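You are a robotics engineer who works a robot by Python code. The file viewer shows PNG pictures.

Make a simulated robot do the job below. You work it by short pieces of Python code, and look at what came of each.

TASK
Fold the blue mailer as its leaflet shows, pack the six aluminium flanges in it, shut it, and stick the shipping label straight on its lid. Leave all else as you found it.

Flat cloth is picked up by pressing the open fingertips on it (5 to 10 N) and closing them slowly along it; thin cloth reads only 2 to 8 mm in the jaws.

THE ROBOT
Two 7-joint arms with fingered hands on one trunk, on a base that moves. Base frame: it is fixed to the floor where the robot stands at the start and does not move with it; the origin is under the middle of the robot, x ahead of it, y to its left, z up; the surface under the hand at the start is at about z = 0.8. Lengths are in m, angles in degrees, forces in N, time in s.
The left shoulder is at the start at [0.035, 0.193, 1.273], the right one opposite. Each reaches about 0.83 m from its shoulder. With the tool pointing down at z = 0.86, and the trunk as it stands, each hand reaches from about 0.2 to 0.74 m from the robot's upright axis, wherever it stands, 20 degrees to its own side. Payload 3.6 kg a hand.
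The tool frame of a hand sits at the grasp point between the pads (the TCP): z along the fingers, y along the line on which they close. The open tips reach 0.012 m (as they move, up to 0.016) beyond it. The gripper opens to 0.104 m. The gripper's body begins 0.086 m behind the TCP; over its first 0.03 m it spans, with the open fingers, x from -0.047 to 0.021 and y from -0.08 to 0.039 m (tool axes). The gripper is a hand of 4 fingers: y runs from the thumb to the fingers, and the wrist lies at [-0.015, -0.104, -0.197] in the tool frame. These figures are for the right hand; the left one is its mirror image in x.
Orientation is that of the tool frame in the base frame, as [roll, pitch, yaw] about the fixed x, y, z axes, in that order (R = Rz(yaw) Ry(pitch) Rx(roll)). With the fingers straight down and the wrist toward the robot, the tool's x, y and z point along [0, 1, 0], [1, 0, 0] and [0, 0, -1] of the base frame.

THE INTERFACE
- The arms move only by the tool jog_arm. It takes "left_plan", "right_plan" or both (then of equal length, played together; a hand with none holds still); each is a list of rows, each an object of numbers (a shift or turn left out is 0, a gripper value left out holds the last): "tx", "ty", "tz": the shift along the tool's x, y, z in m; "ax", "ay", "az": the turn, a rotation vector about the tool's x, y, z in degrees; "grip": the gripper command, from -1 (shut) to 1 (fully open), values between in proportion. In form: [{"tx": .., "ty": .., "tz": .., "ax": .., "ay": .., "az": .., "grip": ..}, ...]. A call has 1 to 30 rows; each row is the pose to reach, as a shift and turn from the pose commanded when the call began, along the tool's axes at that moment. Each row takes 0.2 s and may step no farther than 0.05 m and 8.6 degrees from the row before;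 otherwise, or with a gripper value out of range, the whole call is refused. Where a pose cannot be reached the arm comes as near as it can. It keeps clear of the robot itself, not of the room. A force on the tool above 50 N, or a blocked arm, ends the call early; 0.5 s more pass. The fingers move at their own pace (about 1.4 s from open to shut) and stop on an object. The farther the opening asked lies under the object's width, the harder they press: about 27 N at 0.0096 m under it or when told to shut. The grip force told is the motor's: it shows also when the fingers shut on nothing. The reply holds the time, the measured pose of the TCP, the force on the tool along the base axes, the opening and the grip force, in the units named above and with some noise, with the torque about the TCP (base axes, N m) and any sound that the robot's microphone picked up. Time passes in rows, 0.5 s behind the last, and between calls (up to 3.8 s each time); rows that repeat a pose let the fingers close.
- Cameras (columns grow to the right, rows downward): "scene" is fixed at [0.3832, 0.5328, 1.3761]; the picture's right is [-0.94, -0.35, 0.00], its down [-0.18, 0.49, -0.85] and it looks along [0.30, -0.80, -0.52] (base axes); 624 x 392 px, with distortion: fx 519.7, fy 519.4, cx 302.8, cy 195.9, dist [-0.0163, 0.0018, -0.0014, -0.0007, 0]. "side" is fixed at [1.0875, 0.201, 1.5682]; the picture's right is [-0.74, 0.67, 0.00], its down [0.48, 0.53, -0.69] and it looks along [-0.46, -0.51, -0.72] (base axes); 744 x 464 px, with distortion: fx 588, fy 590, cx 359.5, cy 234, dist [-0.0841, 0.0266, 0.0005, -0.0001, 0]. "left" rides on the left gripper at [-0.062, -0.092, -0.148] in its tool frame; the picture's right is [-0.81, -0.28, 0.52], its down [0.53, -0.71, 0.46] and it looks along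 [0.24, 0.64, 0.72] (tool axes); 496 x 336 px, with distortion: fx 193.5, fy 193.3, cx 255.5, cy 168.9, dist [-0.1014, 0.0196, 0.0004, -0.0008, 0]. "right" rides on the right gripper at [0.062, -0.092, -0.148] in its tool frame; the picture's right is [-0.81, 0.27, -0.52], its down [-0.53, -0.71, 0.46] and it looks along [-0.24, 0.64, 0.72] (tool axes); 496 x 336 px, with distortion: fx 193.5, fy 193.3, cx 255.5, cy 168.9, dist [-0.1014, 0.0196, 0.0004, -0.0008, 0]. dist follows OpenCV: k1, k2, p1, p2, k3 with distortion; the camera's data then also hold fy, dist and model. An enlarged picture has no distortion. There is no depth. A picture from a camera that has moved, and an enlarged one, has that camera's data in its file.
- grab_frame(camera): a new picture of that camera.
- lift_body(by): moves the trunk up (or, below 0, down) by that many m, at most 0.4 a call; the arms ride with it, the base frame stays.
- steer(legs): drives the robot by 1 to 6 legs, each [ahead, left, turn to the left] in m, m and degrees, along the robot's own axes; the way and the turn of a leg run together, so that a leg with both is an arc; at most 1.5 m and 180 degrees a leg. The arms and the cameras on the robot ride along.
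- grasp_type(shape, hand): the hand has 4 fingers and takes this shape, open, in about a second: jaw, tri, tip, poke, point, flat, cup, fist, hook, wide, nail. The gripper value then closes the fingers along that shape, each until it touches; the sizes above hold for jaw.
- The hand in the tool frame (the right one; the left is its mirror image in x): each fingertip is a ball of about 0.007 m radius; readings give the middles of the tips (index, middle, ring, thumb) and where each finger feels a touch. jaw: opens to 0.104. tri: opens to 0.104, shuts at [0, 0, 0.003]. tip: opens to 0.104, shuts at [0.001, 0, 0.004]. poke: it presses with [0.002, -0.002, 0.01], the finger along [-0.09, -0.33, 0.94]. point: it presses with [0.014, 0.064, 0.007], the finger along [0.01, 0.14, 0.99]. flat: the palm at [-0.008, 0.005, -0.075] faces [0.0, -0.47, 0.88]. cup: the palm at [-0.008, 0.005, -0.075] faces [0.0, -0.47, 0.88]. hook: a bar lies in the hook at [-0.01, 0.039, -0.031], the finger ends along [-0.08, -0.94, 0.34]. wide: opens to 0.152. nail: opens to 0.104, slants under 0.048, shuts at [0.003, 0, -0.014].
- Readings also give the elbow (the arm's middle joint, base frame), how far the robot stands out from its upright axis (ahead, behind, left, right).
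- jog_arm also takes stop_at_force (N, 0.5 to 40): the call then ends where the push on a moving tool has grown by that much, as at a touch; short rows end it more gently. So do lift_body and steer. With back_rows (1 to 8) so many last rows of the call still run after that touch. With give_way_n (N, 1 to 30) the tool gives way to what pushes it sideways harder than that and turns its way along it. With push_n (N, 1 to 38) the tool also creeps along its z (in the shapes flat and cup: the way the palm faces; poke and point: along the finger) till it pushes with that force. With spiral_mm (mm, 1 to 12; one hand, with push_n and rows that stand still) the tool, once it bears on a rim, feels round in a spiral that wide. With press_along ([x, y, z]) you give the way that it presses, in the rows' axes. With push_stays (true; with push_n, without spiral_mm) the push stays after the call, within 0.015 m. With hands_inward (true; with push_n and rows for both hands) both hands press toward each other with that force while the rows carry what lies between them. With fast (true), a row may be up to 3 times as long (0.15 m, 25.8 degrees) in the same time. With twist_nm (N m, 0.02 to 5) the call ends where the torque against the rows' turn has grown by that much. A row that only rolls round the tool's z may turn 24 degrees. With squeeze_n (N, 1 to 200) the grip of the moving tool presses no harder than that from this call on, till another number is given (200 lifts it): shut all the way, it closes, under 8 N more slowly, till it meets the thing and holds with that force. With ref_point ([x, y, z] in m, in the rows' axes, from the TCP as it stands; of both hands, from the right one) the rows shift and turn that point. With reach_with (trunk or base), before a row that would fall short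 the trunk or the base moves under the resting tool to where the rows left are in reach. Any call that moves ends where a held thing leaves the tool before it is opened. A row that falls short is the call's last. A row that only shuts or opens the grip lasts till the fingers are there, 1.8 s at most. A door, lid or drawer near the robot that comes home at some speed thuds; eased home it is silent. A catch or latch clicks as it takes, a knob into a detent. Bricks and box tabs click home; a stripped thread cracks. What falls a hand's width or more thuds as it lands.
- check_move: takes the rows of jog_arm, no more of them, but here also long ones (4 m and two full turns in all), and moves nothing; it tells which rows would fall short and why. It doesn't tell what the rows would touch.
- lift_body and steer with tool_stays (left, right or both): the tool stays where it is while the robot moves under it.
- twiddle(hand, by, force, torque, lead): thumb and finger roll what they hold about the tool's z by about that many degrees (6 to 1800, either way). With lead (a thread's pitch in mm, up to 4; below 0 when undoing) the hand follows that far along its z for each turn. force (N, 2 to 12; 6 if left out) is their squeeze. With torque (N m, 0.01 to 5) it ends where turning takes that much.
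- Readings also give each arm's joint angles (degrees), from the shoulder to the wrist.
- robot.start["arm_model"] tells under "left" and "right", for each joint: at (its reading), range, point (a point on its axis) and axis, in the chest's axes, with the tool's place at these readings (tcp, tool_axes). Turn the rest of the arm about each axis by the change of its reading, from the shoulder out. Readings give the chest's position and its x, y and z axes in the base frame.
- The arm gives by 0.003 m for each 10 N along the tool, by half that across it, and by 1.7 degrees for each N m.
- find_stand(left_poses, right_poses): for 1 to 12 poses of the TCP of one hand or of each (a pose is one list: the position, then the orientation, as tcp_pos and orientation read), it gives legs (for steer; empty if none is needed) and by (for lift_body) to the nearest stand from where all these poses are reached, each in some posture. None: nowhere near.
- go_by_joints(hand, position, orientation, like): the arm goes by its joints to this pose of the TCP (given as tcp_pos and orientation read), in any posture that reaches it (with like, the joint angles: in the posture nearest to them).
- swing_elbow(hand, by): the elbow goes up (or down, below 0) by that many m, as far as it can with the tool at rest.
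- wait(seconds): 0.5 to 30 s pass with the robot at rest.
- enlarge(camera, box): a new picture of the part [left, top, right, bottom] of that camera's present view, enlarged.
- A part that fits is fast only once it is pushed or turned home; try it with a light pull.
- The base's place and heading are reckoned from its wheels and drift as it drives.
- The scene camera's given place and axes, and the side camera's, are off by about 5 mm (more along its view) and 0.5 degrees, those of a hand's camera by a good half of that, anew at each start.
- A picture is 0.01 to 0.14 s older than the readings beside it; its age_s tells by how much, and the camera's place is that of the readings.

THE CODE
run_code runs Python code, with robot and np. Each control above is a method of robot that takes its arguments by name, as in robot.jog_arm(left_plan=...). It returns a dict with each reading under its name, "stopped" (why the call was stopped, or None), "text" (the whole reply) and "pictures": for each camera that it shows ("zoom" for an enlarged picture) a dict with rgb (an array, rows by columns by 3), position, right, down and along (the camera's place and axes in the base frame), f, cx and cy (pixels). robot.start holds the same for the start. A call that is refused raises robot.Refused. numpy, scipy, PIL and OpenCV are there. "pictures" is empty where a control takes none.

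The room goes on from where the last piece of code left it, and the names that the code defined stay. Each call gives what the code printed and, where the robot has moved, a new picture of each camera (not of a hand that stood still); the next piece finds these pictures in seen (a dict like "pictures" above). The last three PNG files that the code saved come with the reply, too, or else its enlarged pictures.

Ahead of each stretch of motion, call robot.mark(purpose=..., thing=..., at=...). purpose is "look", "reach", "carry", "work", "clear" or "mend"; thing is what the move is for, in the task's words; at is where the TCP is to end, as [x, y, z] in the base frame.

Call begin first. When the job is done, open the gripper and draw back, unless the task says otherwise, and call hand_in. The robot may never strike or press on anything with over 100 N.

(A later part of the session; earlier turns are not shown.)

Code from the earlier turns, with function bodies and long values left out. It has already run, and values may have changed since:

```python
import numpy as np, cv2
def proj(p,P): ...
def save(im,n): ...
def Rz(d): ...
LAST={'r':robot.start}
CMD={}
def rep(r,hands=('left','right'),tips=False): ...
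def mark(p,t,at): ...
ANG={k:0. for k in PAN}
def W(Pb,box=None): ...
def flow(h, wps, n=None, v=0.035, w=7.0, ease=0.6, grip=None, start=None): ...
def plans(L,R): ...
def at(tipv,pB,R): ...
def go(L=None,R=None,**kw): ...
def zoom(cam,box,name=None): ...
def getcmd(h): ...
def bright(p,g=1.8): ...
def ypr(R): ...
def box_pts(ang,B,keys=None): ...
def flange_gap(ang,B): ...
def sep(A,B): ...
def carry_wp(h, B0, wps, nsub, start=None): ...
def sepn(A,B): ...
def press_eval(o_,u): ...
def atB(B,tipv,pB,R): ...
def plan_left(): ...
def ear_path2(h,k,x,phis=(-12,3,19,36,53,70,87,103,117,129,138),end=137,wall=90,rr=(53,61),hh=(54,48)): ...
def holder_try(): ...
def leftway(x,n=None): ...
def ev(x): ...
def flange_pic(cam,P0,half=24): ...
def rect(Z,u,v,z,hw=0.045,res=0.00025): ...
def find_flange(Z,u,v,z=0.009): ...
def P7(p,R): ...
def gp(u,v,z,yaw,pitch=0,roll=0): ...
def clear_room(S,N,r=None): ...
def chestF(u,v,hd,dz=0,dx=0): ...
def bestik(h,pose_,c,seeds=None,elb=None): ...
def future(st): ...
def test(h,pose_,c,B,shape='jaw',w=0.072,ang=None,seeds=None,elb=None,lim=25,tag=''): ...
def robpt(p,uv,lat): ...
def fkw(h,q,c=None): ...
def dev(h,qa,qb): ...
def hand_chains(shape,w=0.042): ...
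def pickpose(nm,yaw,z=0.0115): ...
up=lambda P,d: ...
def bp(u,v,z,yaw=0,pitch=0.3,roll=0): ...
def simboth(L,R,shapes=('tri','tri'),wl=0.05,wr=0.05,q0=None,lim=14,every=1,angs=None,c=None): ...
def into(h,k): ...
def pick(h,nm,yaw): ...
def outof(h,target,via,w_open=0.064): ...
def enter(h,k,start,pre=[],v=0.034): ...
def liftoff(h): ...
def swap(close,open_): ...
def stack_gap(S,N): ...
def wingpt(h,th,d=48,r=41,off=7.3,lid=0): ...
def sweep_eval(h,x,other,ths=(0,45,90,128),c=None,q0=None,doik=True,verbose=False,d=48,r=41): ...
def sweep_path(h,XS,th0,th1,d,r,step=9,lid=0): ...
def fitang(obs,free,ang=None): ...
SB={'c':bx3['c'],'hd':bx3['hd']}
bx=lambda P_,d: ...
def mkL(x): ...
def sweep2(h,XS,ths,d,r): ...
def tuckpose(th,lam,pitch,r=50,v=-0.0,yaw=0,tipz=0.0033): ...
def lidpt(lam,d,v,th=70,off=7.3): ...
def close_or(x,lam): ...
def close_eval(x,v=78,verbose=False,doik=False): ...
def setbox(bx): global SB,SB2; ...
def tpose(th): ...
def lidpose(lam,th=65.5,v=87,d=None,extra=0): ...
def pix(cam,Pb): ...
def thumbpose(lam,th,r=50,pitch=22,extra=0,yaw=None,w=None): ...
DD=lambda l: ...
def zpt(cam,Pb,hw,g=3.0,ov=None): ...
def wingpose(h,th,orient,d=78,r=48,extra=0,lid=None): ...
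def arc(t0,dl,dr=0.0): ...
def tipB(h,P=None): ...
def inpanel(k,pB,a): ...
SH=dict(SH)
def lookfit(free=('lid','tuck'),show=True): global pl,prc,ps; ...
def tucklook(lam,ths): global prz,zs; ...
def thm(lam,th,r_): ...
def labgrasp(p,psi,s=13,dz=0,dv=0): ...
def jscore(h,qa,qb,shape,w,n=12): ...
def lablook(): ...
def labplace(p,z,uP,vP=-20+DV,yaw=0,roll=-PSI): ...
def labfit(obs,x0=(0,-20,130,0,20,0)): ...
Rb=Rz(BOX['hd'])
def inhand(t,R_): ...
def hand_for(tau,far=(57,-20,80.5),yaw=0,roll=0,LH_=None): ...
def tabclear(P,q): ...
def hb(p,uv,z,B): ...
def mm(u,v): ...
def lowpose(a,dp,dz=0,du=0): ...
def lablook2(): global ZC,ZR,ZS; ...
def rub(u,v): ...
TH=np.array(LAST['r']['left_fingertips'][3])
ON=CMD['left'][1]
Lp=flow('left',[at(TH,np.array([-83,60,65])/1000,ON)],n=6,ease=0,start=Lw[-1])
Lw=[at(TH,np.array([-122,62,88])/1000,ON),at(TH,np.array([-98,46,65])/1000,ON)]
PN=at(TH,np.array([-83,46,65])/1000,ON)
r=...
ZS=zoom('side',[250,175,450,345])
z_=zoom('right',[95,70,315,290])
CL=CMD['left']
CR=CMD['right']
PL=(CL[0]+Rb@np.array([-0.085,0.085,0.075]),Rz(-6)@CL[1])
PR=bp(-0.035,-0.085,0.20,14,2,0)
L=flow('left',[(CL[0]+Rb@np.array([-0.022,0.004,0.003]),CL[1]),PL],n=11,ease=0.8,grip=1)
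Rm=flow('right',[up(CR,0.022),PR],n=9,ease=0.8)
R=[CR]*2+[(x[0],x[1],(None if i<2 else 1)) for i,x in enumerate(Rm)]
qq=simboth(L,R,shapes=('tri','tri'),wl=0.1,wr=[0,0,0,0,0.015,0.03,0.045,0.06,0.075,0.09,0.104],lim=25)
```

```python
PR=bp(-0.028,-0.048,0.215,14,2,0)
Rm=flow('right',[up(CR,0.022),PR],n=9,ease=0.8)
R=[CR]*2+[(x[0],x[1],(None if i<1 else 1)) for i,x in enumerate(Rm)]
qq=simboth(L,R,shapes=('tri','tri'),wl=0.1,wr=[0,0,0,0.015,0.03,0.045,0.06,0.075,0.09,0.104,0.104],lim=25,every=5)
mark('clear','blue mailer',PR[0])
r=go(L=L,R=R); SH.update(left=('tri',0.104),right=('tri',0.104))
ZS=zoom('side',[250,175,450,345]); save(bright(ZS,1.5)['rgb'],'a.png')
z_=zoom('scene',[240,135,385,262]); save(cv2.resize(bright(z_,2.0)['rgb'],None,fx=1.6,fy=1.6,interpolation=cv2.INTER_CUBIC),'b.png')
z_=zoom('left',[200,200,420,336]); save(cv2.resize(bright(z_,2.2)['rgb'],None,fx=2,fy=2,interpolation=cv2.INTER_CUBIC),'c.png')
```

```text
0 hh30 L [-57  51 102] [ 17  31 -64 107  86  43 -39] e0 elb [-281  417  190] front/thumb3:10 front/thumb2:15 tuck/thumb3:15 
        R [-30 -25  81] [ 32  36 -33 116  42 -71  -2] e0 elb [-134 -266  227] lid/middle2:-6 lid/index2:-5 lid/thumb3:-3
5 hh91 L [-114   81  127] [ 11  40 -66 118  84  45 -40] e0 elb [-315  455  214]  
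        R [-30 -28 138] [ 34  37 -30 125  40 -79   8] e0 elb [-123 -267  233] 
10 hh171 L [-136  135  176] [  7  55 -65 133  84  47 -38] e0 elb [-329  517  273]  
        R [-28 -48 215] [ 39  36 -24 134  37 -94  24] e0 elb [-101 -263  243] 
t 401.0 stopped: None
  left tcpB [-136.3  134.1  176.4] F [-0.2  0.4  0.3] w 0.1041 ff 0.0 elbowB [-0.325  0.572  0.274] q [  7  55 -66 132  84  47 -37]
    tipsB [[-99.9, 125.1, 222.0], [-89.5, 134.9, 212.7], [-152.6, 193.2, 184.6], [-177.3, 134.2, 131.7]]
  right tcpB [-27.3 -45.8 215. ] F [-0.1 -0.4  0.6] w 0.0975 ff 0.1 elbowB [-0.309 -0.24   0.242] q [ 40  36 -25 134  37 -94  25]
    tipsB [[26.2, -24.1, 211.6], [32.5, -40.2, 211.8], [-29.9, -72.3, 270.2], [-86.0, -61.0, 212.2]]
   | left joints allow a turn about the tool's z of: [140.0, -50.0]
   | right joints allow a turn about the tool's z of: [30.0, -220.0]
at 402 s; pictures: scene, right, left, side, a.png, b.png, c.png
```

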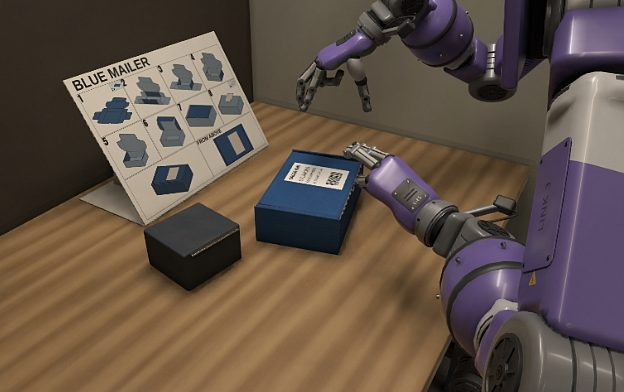

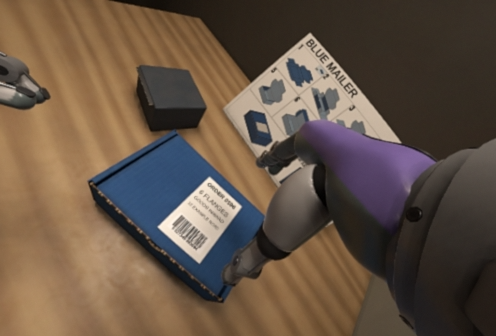

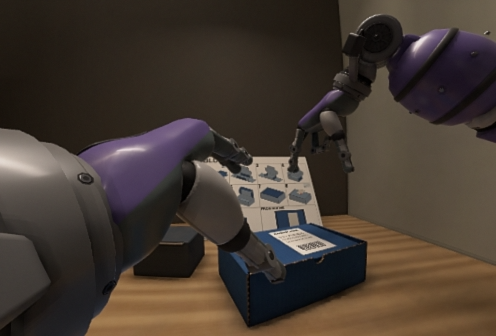

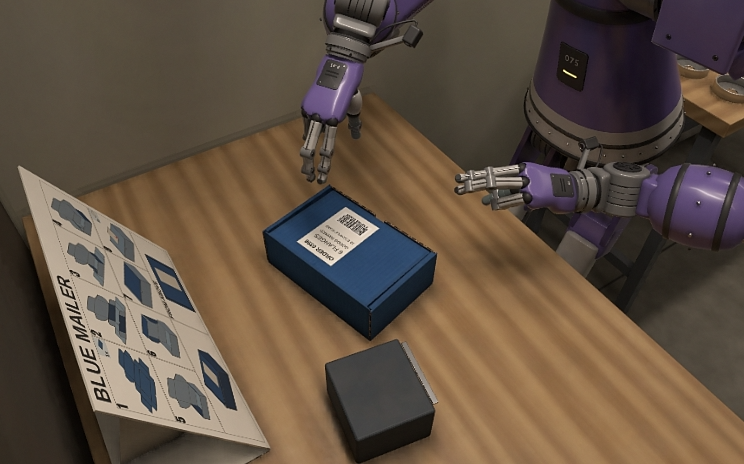

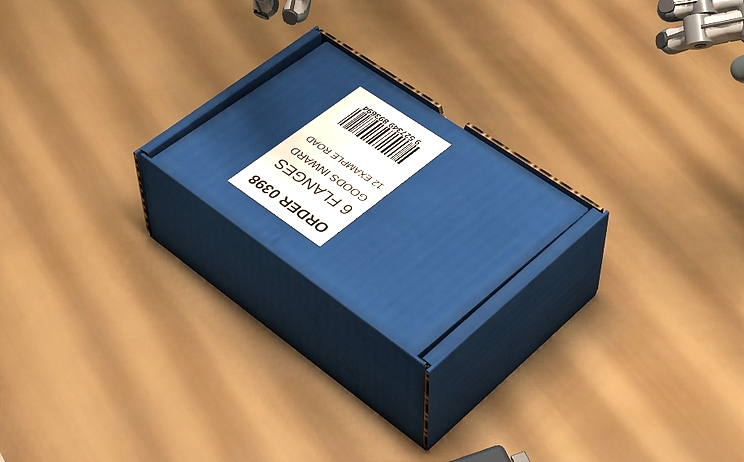

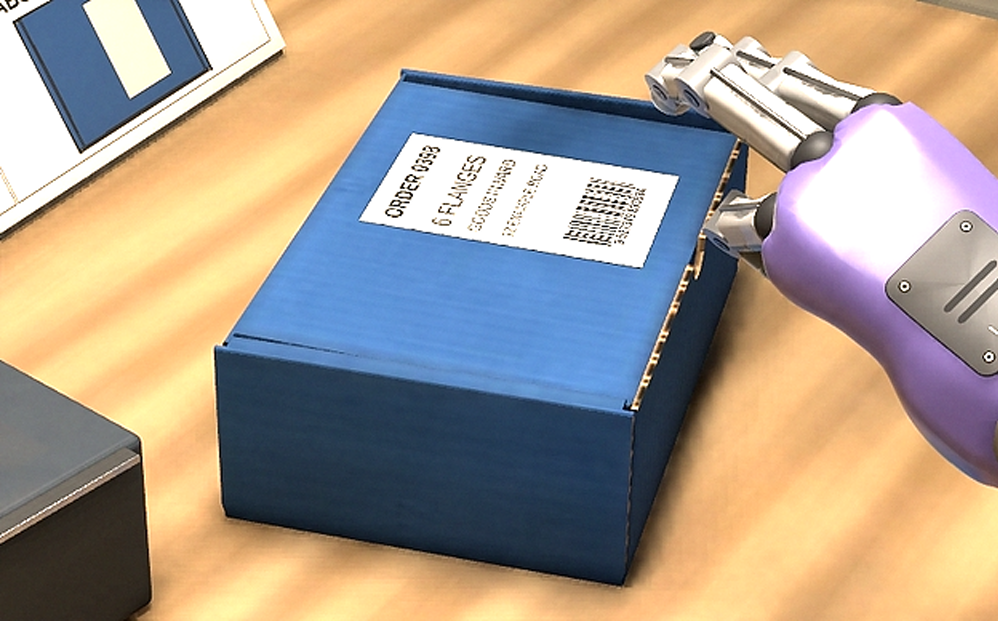

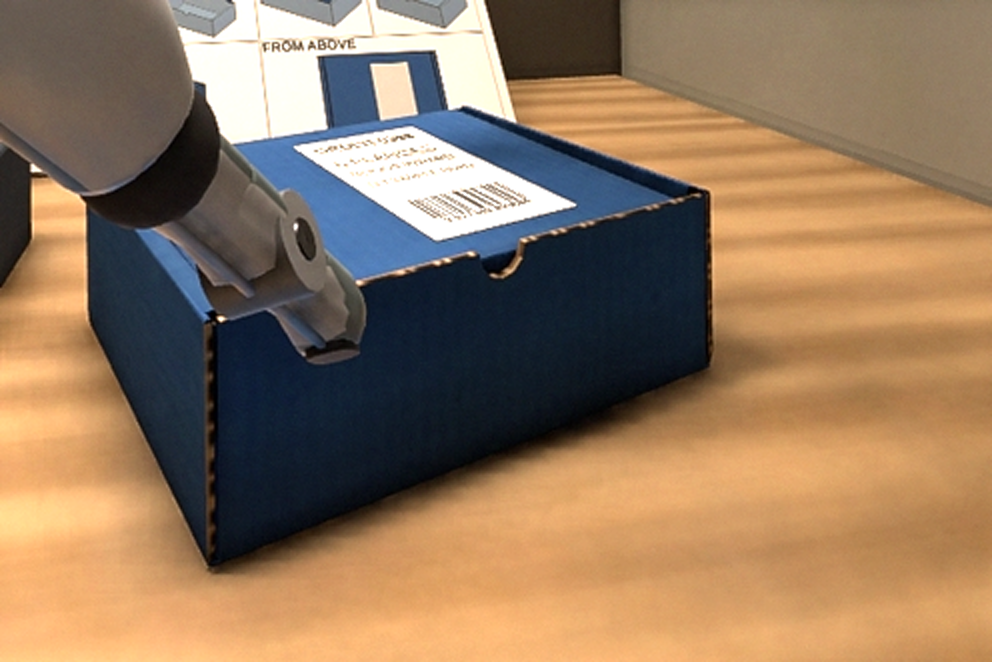

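```python
r=robot.wait(seconds=4); rep(r)
zs=zoom('side',[250,175,450,345])
g=np.arange(-130,130,0.33); U,V=np.meshgrid(-g[100:-100],-g,indexing='ij'); Z=79-(75.5-U)*0.036
Pw=W(np.c_[U.ravel(),V.ravel(),Z.ravel()]/1000,SB); uv=proj(zs,Pw).reshape(*U.shape,2).astype(np.float32)
im=cv2.remap(bright(zs,1.5)['rgb'],uv[...,0],uv[...,1],cv2.INTER_LINEAR)
m=((im[...,0]>170)&(im[...,2]>150)&(np.abs(U)<70)&(np.abs(V)<100)).astype(np.uint8); cn=max(cv2.findContours(m,cv2.RETR_EXTERNAL,cv2.CHAIN_APPROX_NONE)[0],key=cv2.contourArea); (cx_,cy_),(w_,h_),an=cv2.minAreaRect(cn)
print('label centre u,v',round(130-(cy_+100)*0.33,1),round(130-cx_*0.33,1),'size',round(w_*0.33,1),round(h_*0.33,1),'angle',round(an,2))
cv2.rectangle(im,mm(57,18),mm(-57,-58),(255,0,0),1); save(im,'a.png')
s0=robot.start['pictures'] if 'pictures' in robot.start else robot.start
now={c_:robot.grab_frame(camera=c_)['pictures'][c_]['rgb'] for c_ in ('side','scene')}
save(np.vstack([s0['side']['rgb'],now['side']]),'b.png'); save(np.vstack([s0['scene']['rgb'],now['scene']]),'c.png')
```

```text
t 408.2 stopped: None
  left tcpB [-136.   134.2  176.3] F [-0.5  0.9 -1. ] w 0.1041 ff 0.1 elbowB [-0.325  0.572  0.274] q [  8  55 -66 132  84  47 -37]
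  right tcpB [-27.3 -45.7 214.5] F [ 0.6 -0.3  0. ] w 0.0975 ff 0.0 elbowB [-0.309 -0.24   0.242] q [ 40  36 -25 134  37 -94  24]
   | left_mean force: [0.2, 0.07, 0.03]
   | right_mean force: [0.15, -0.09, 0.05]
label centre u,v -0.1 -23.0 size 115.2 76.6 angle 89.32
at 409 s; pictures: scene, side, a.png, b.png, c.png
```

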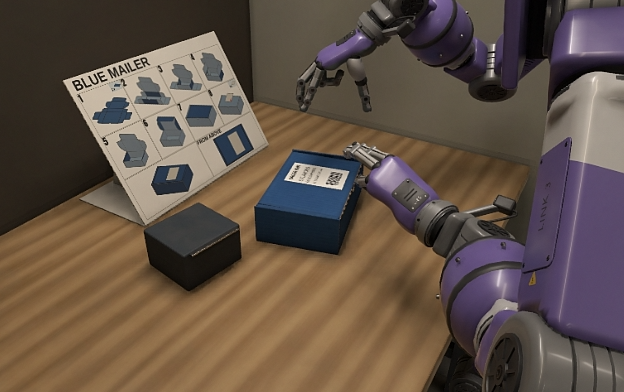

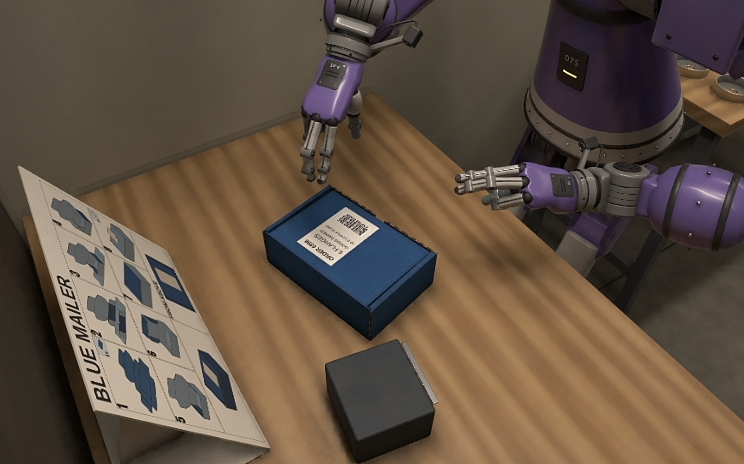

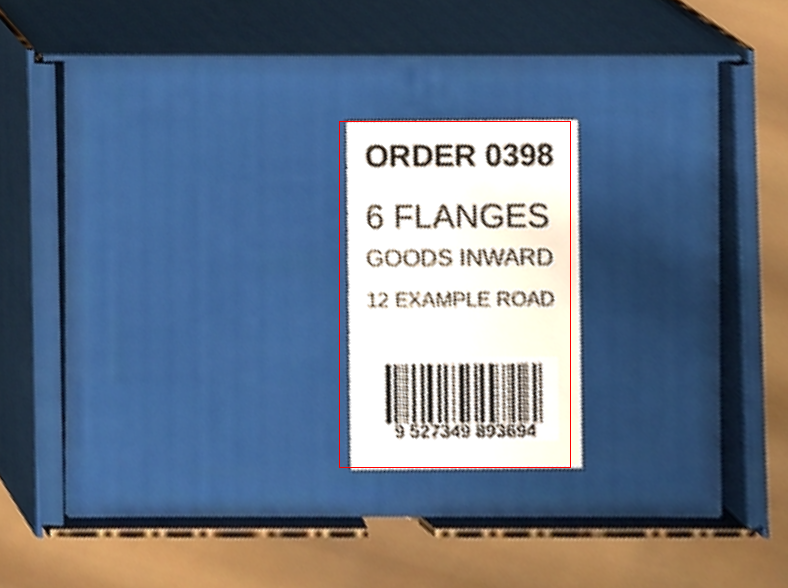

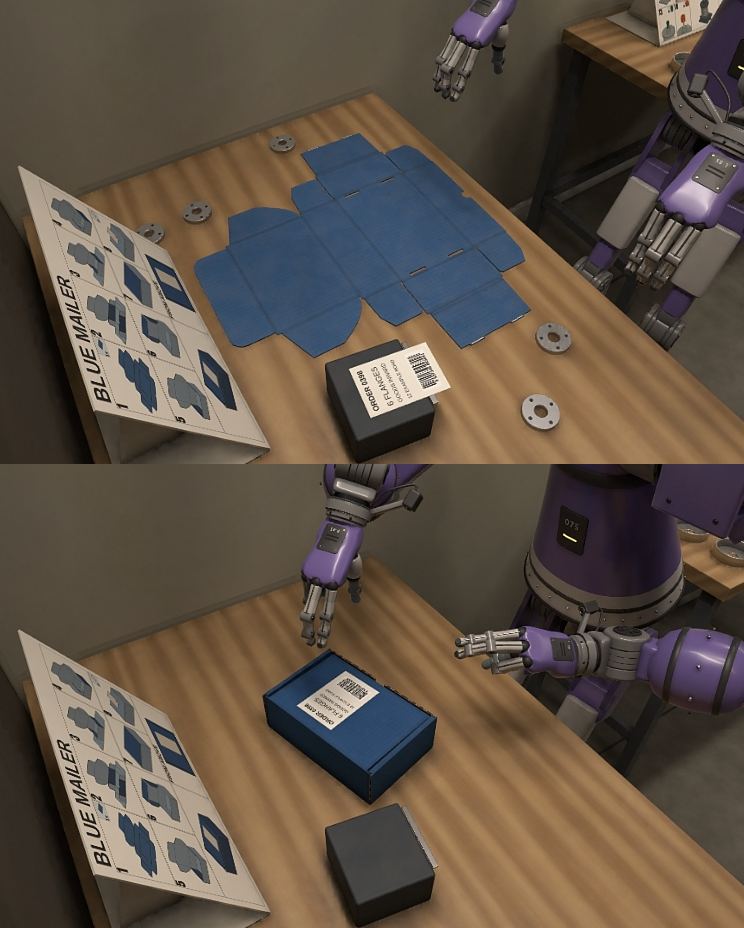

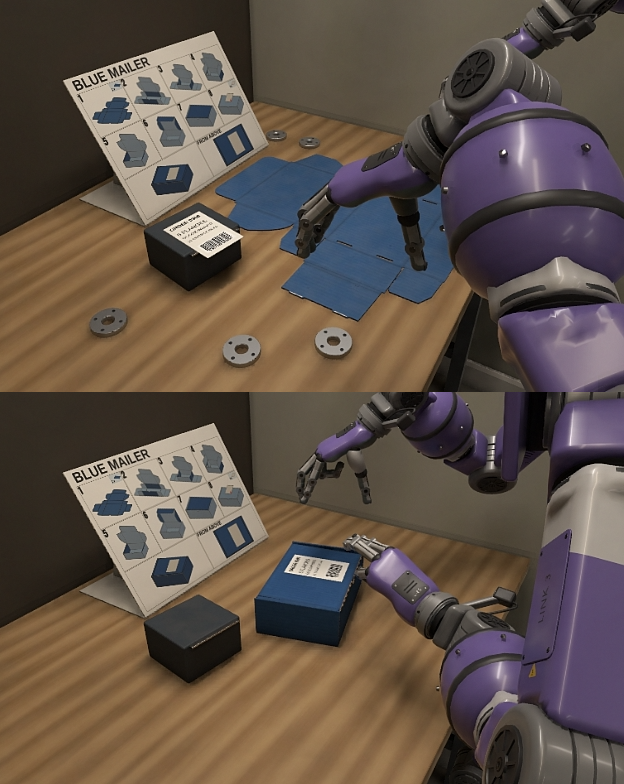

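Request:
hand_in()

```text
Handed in.
```

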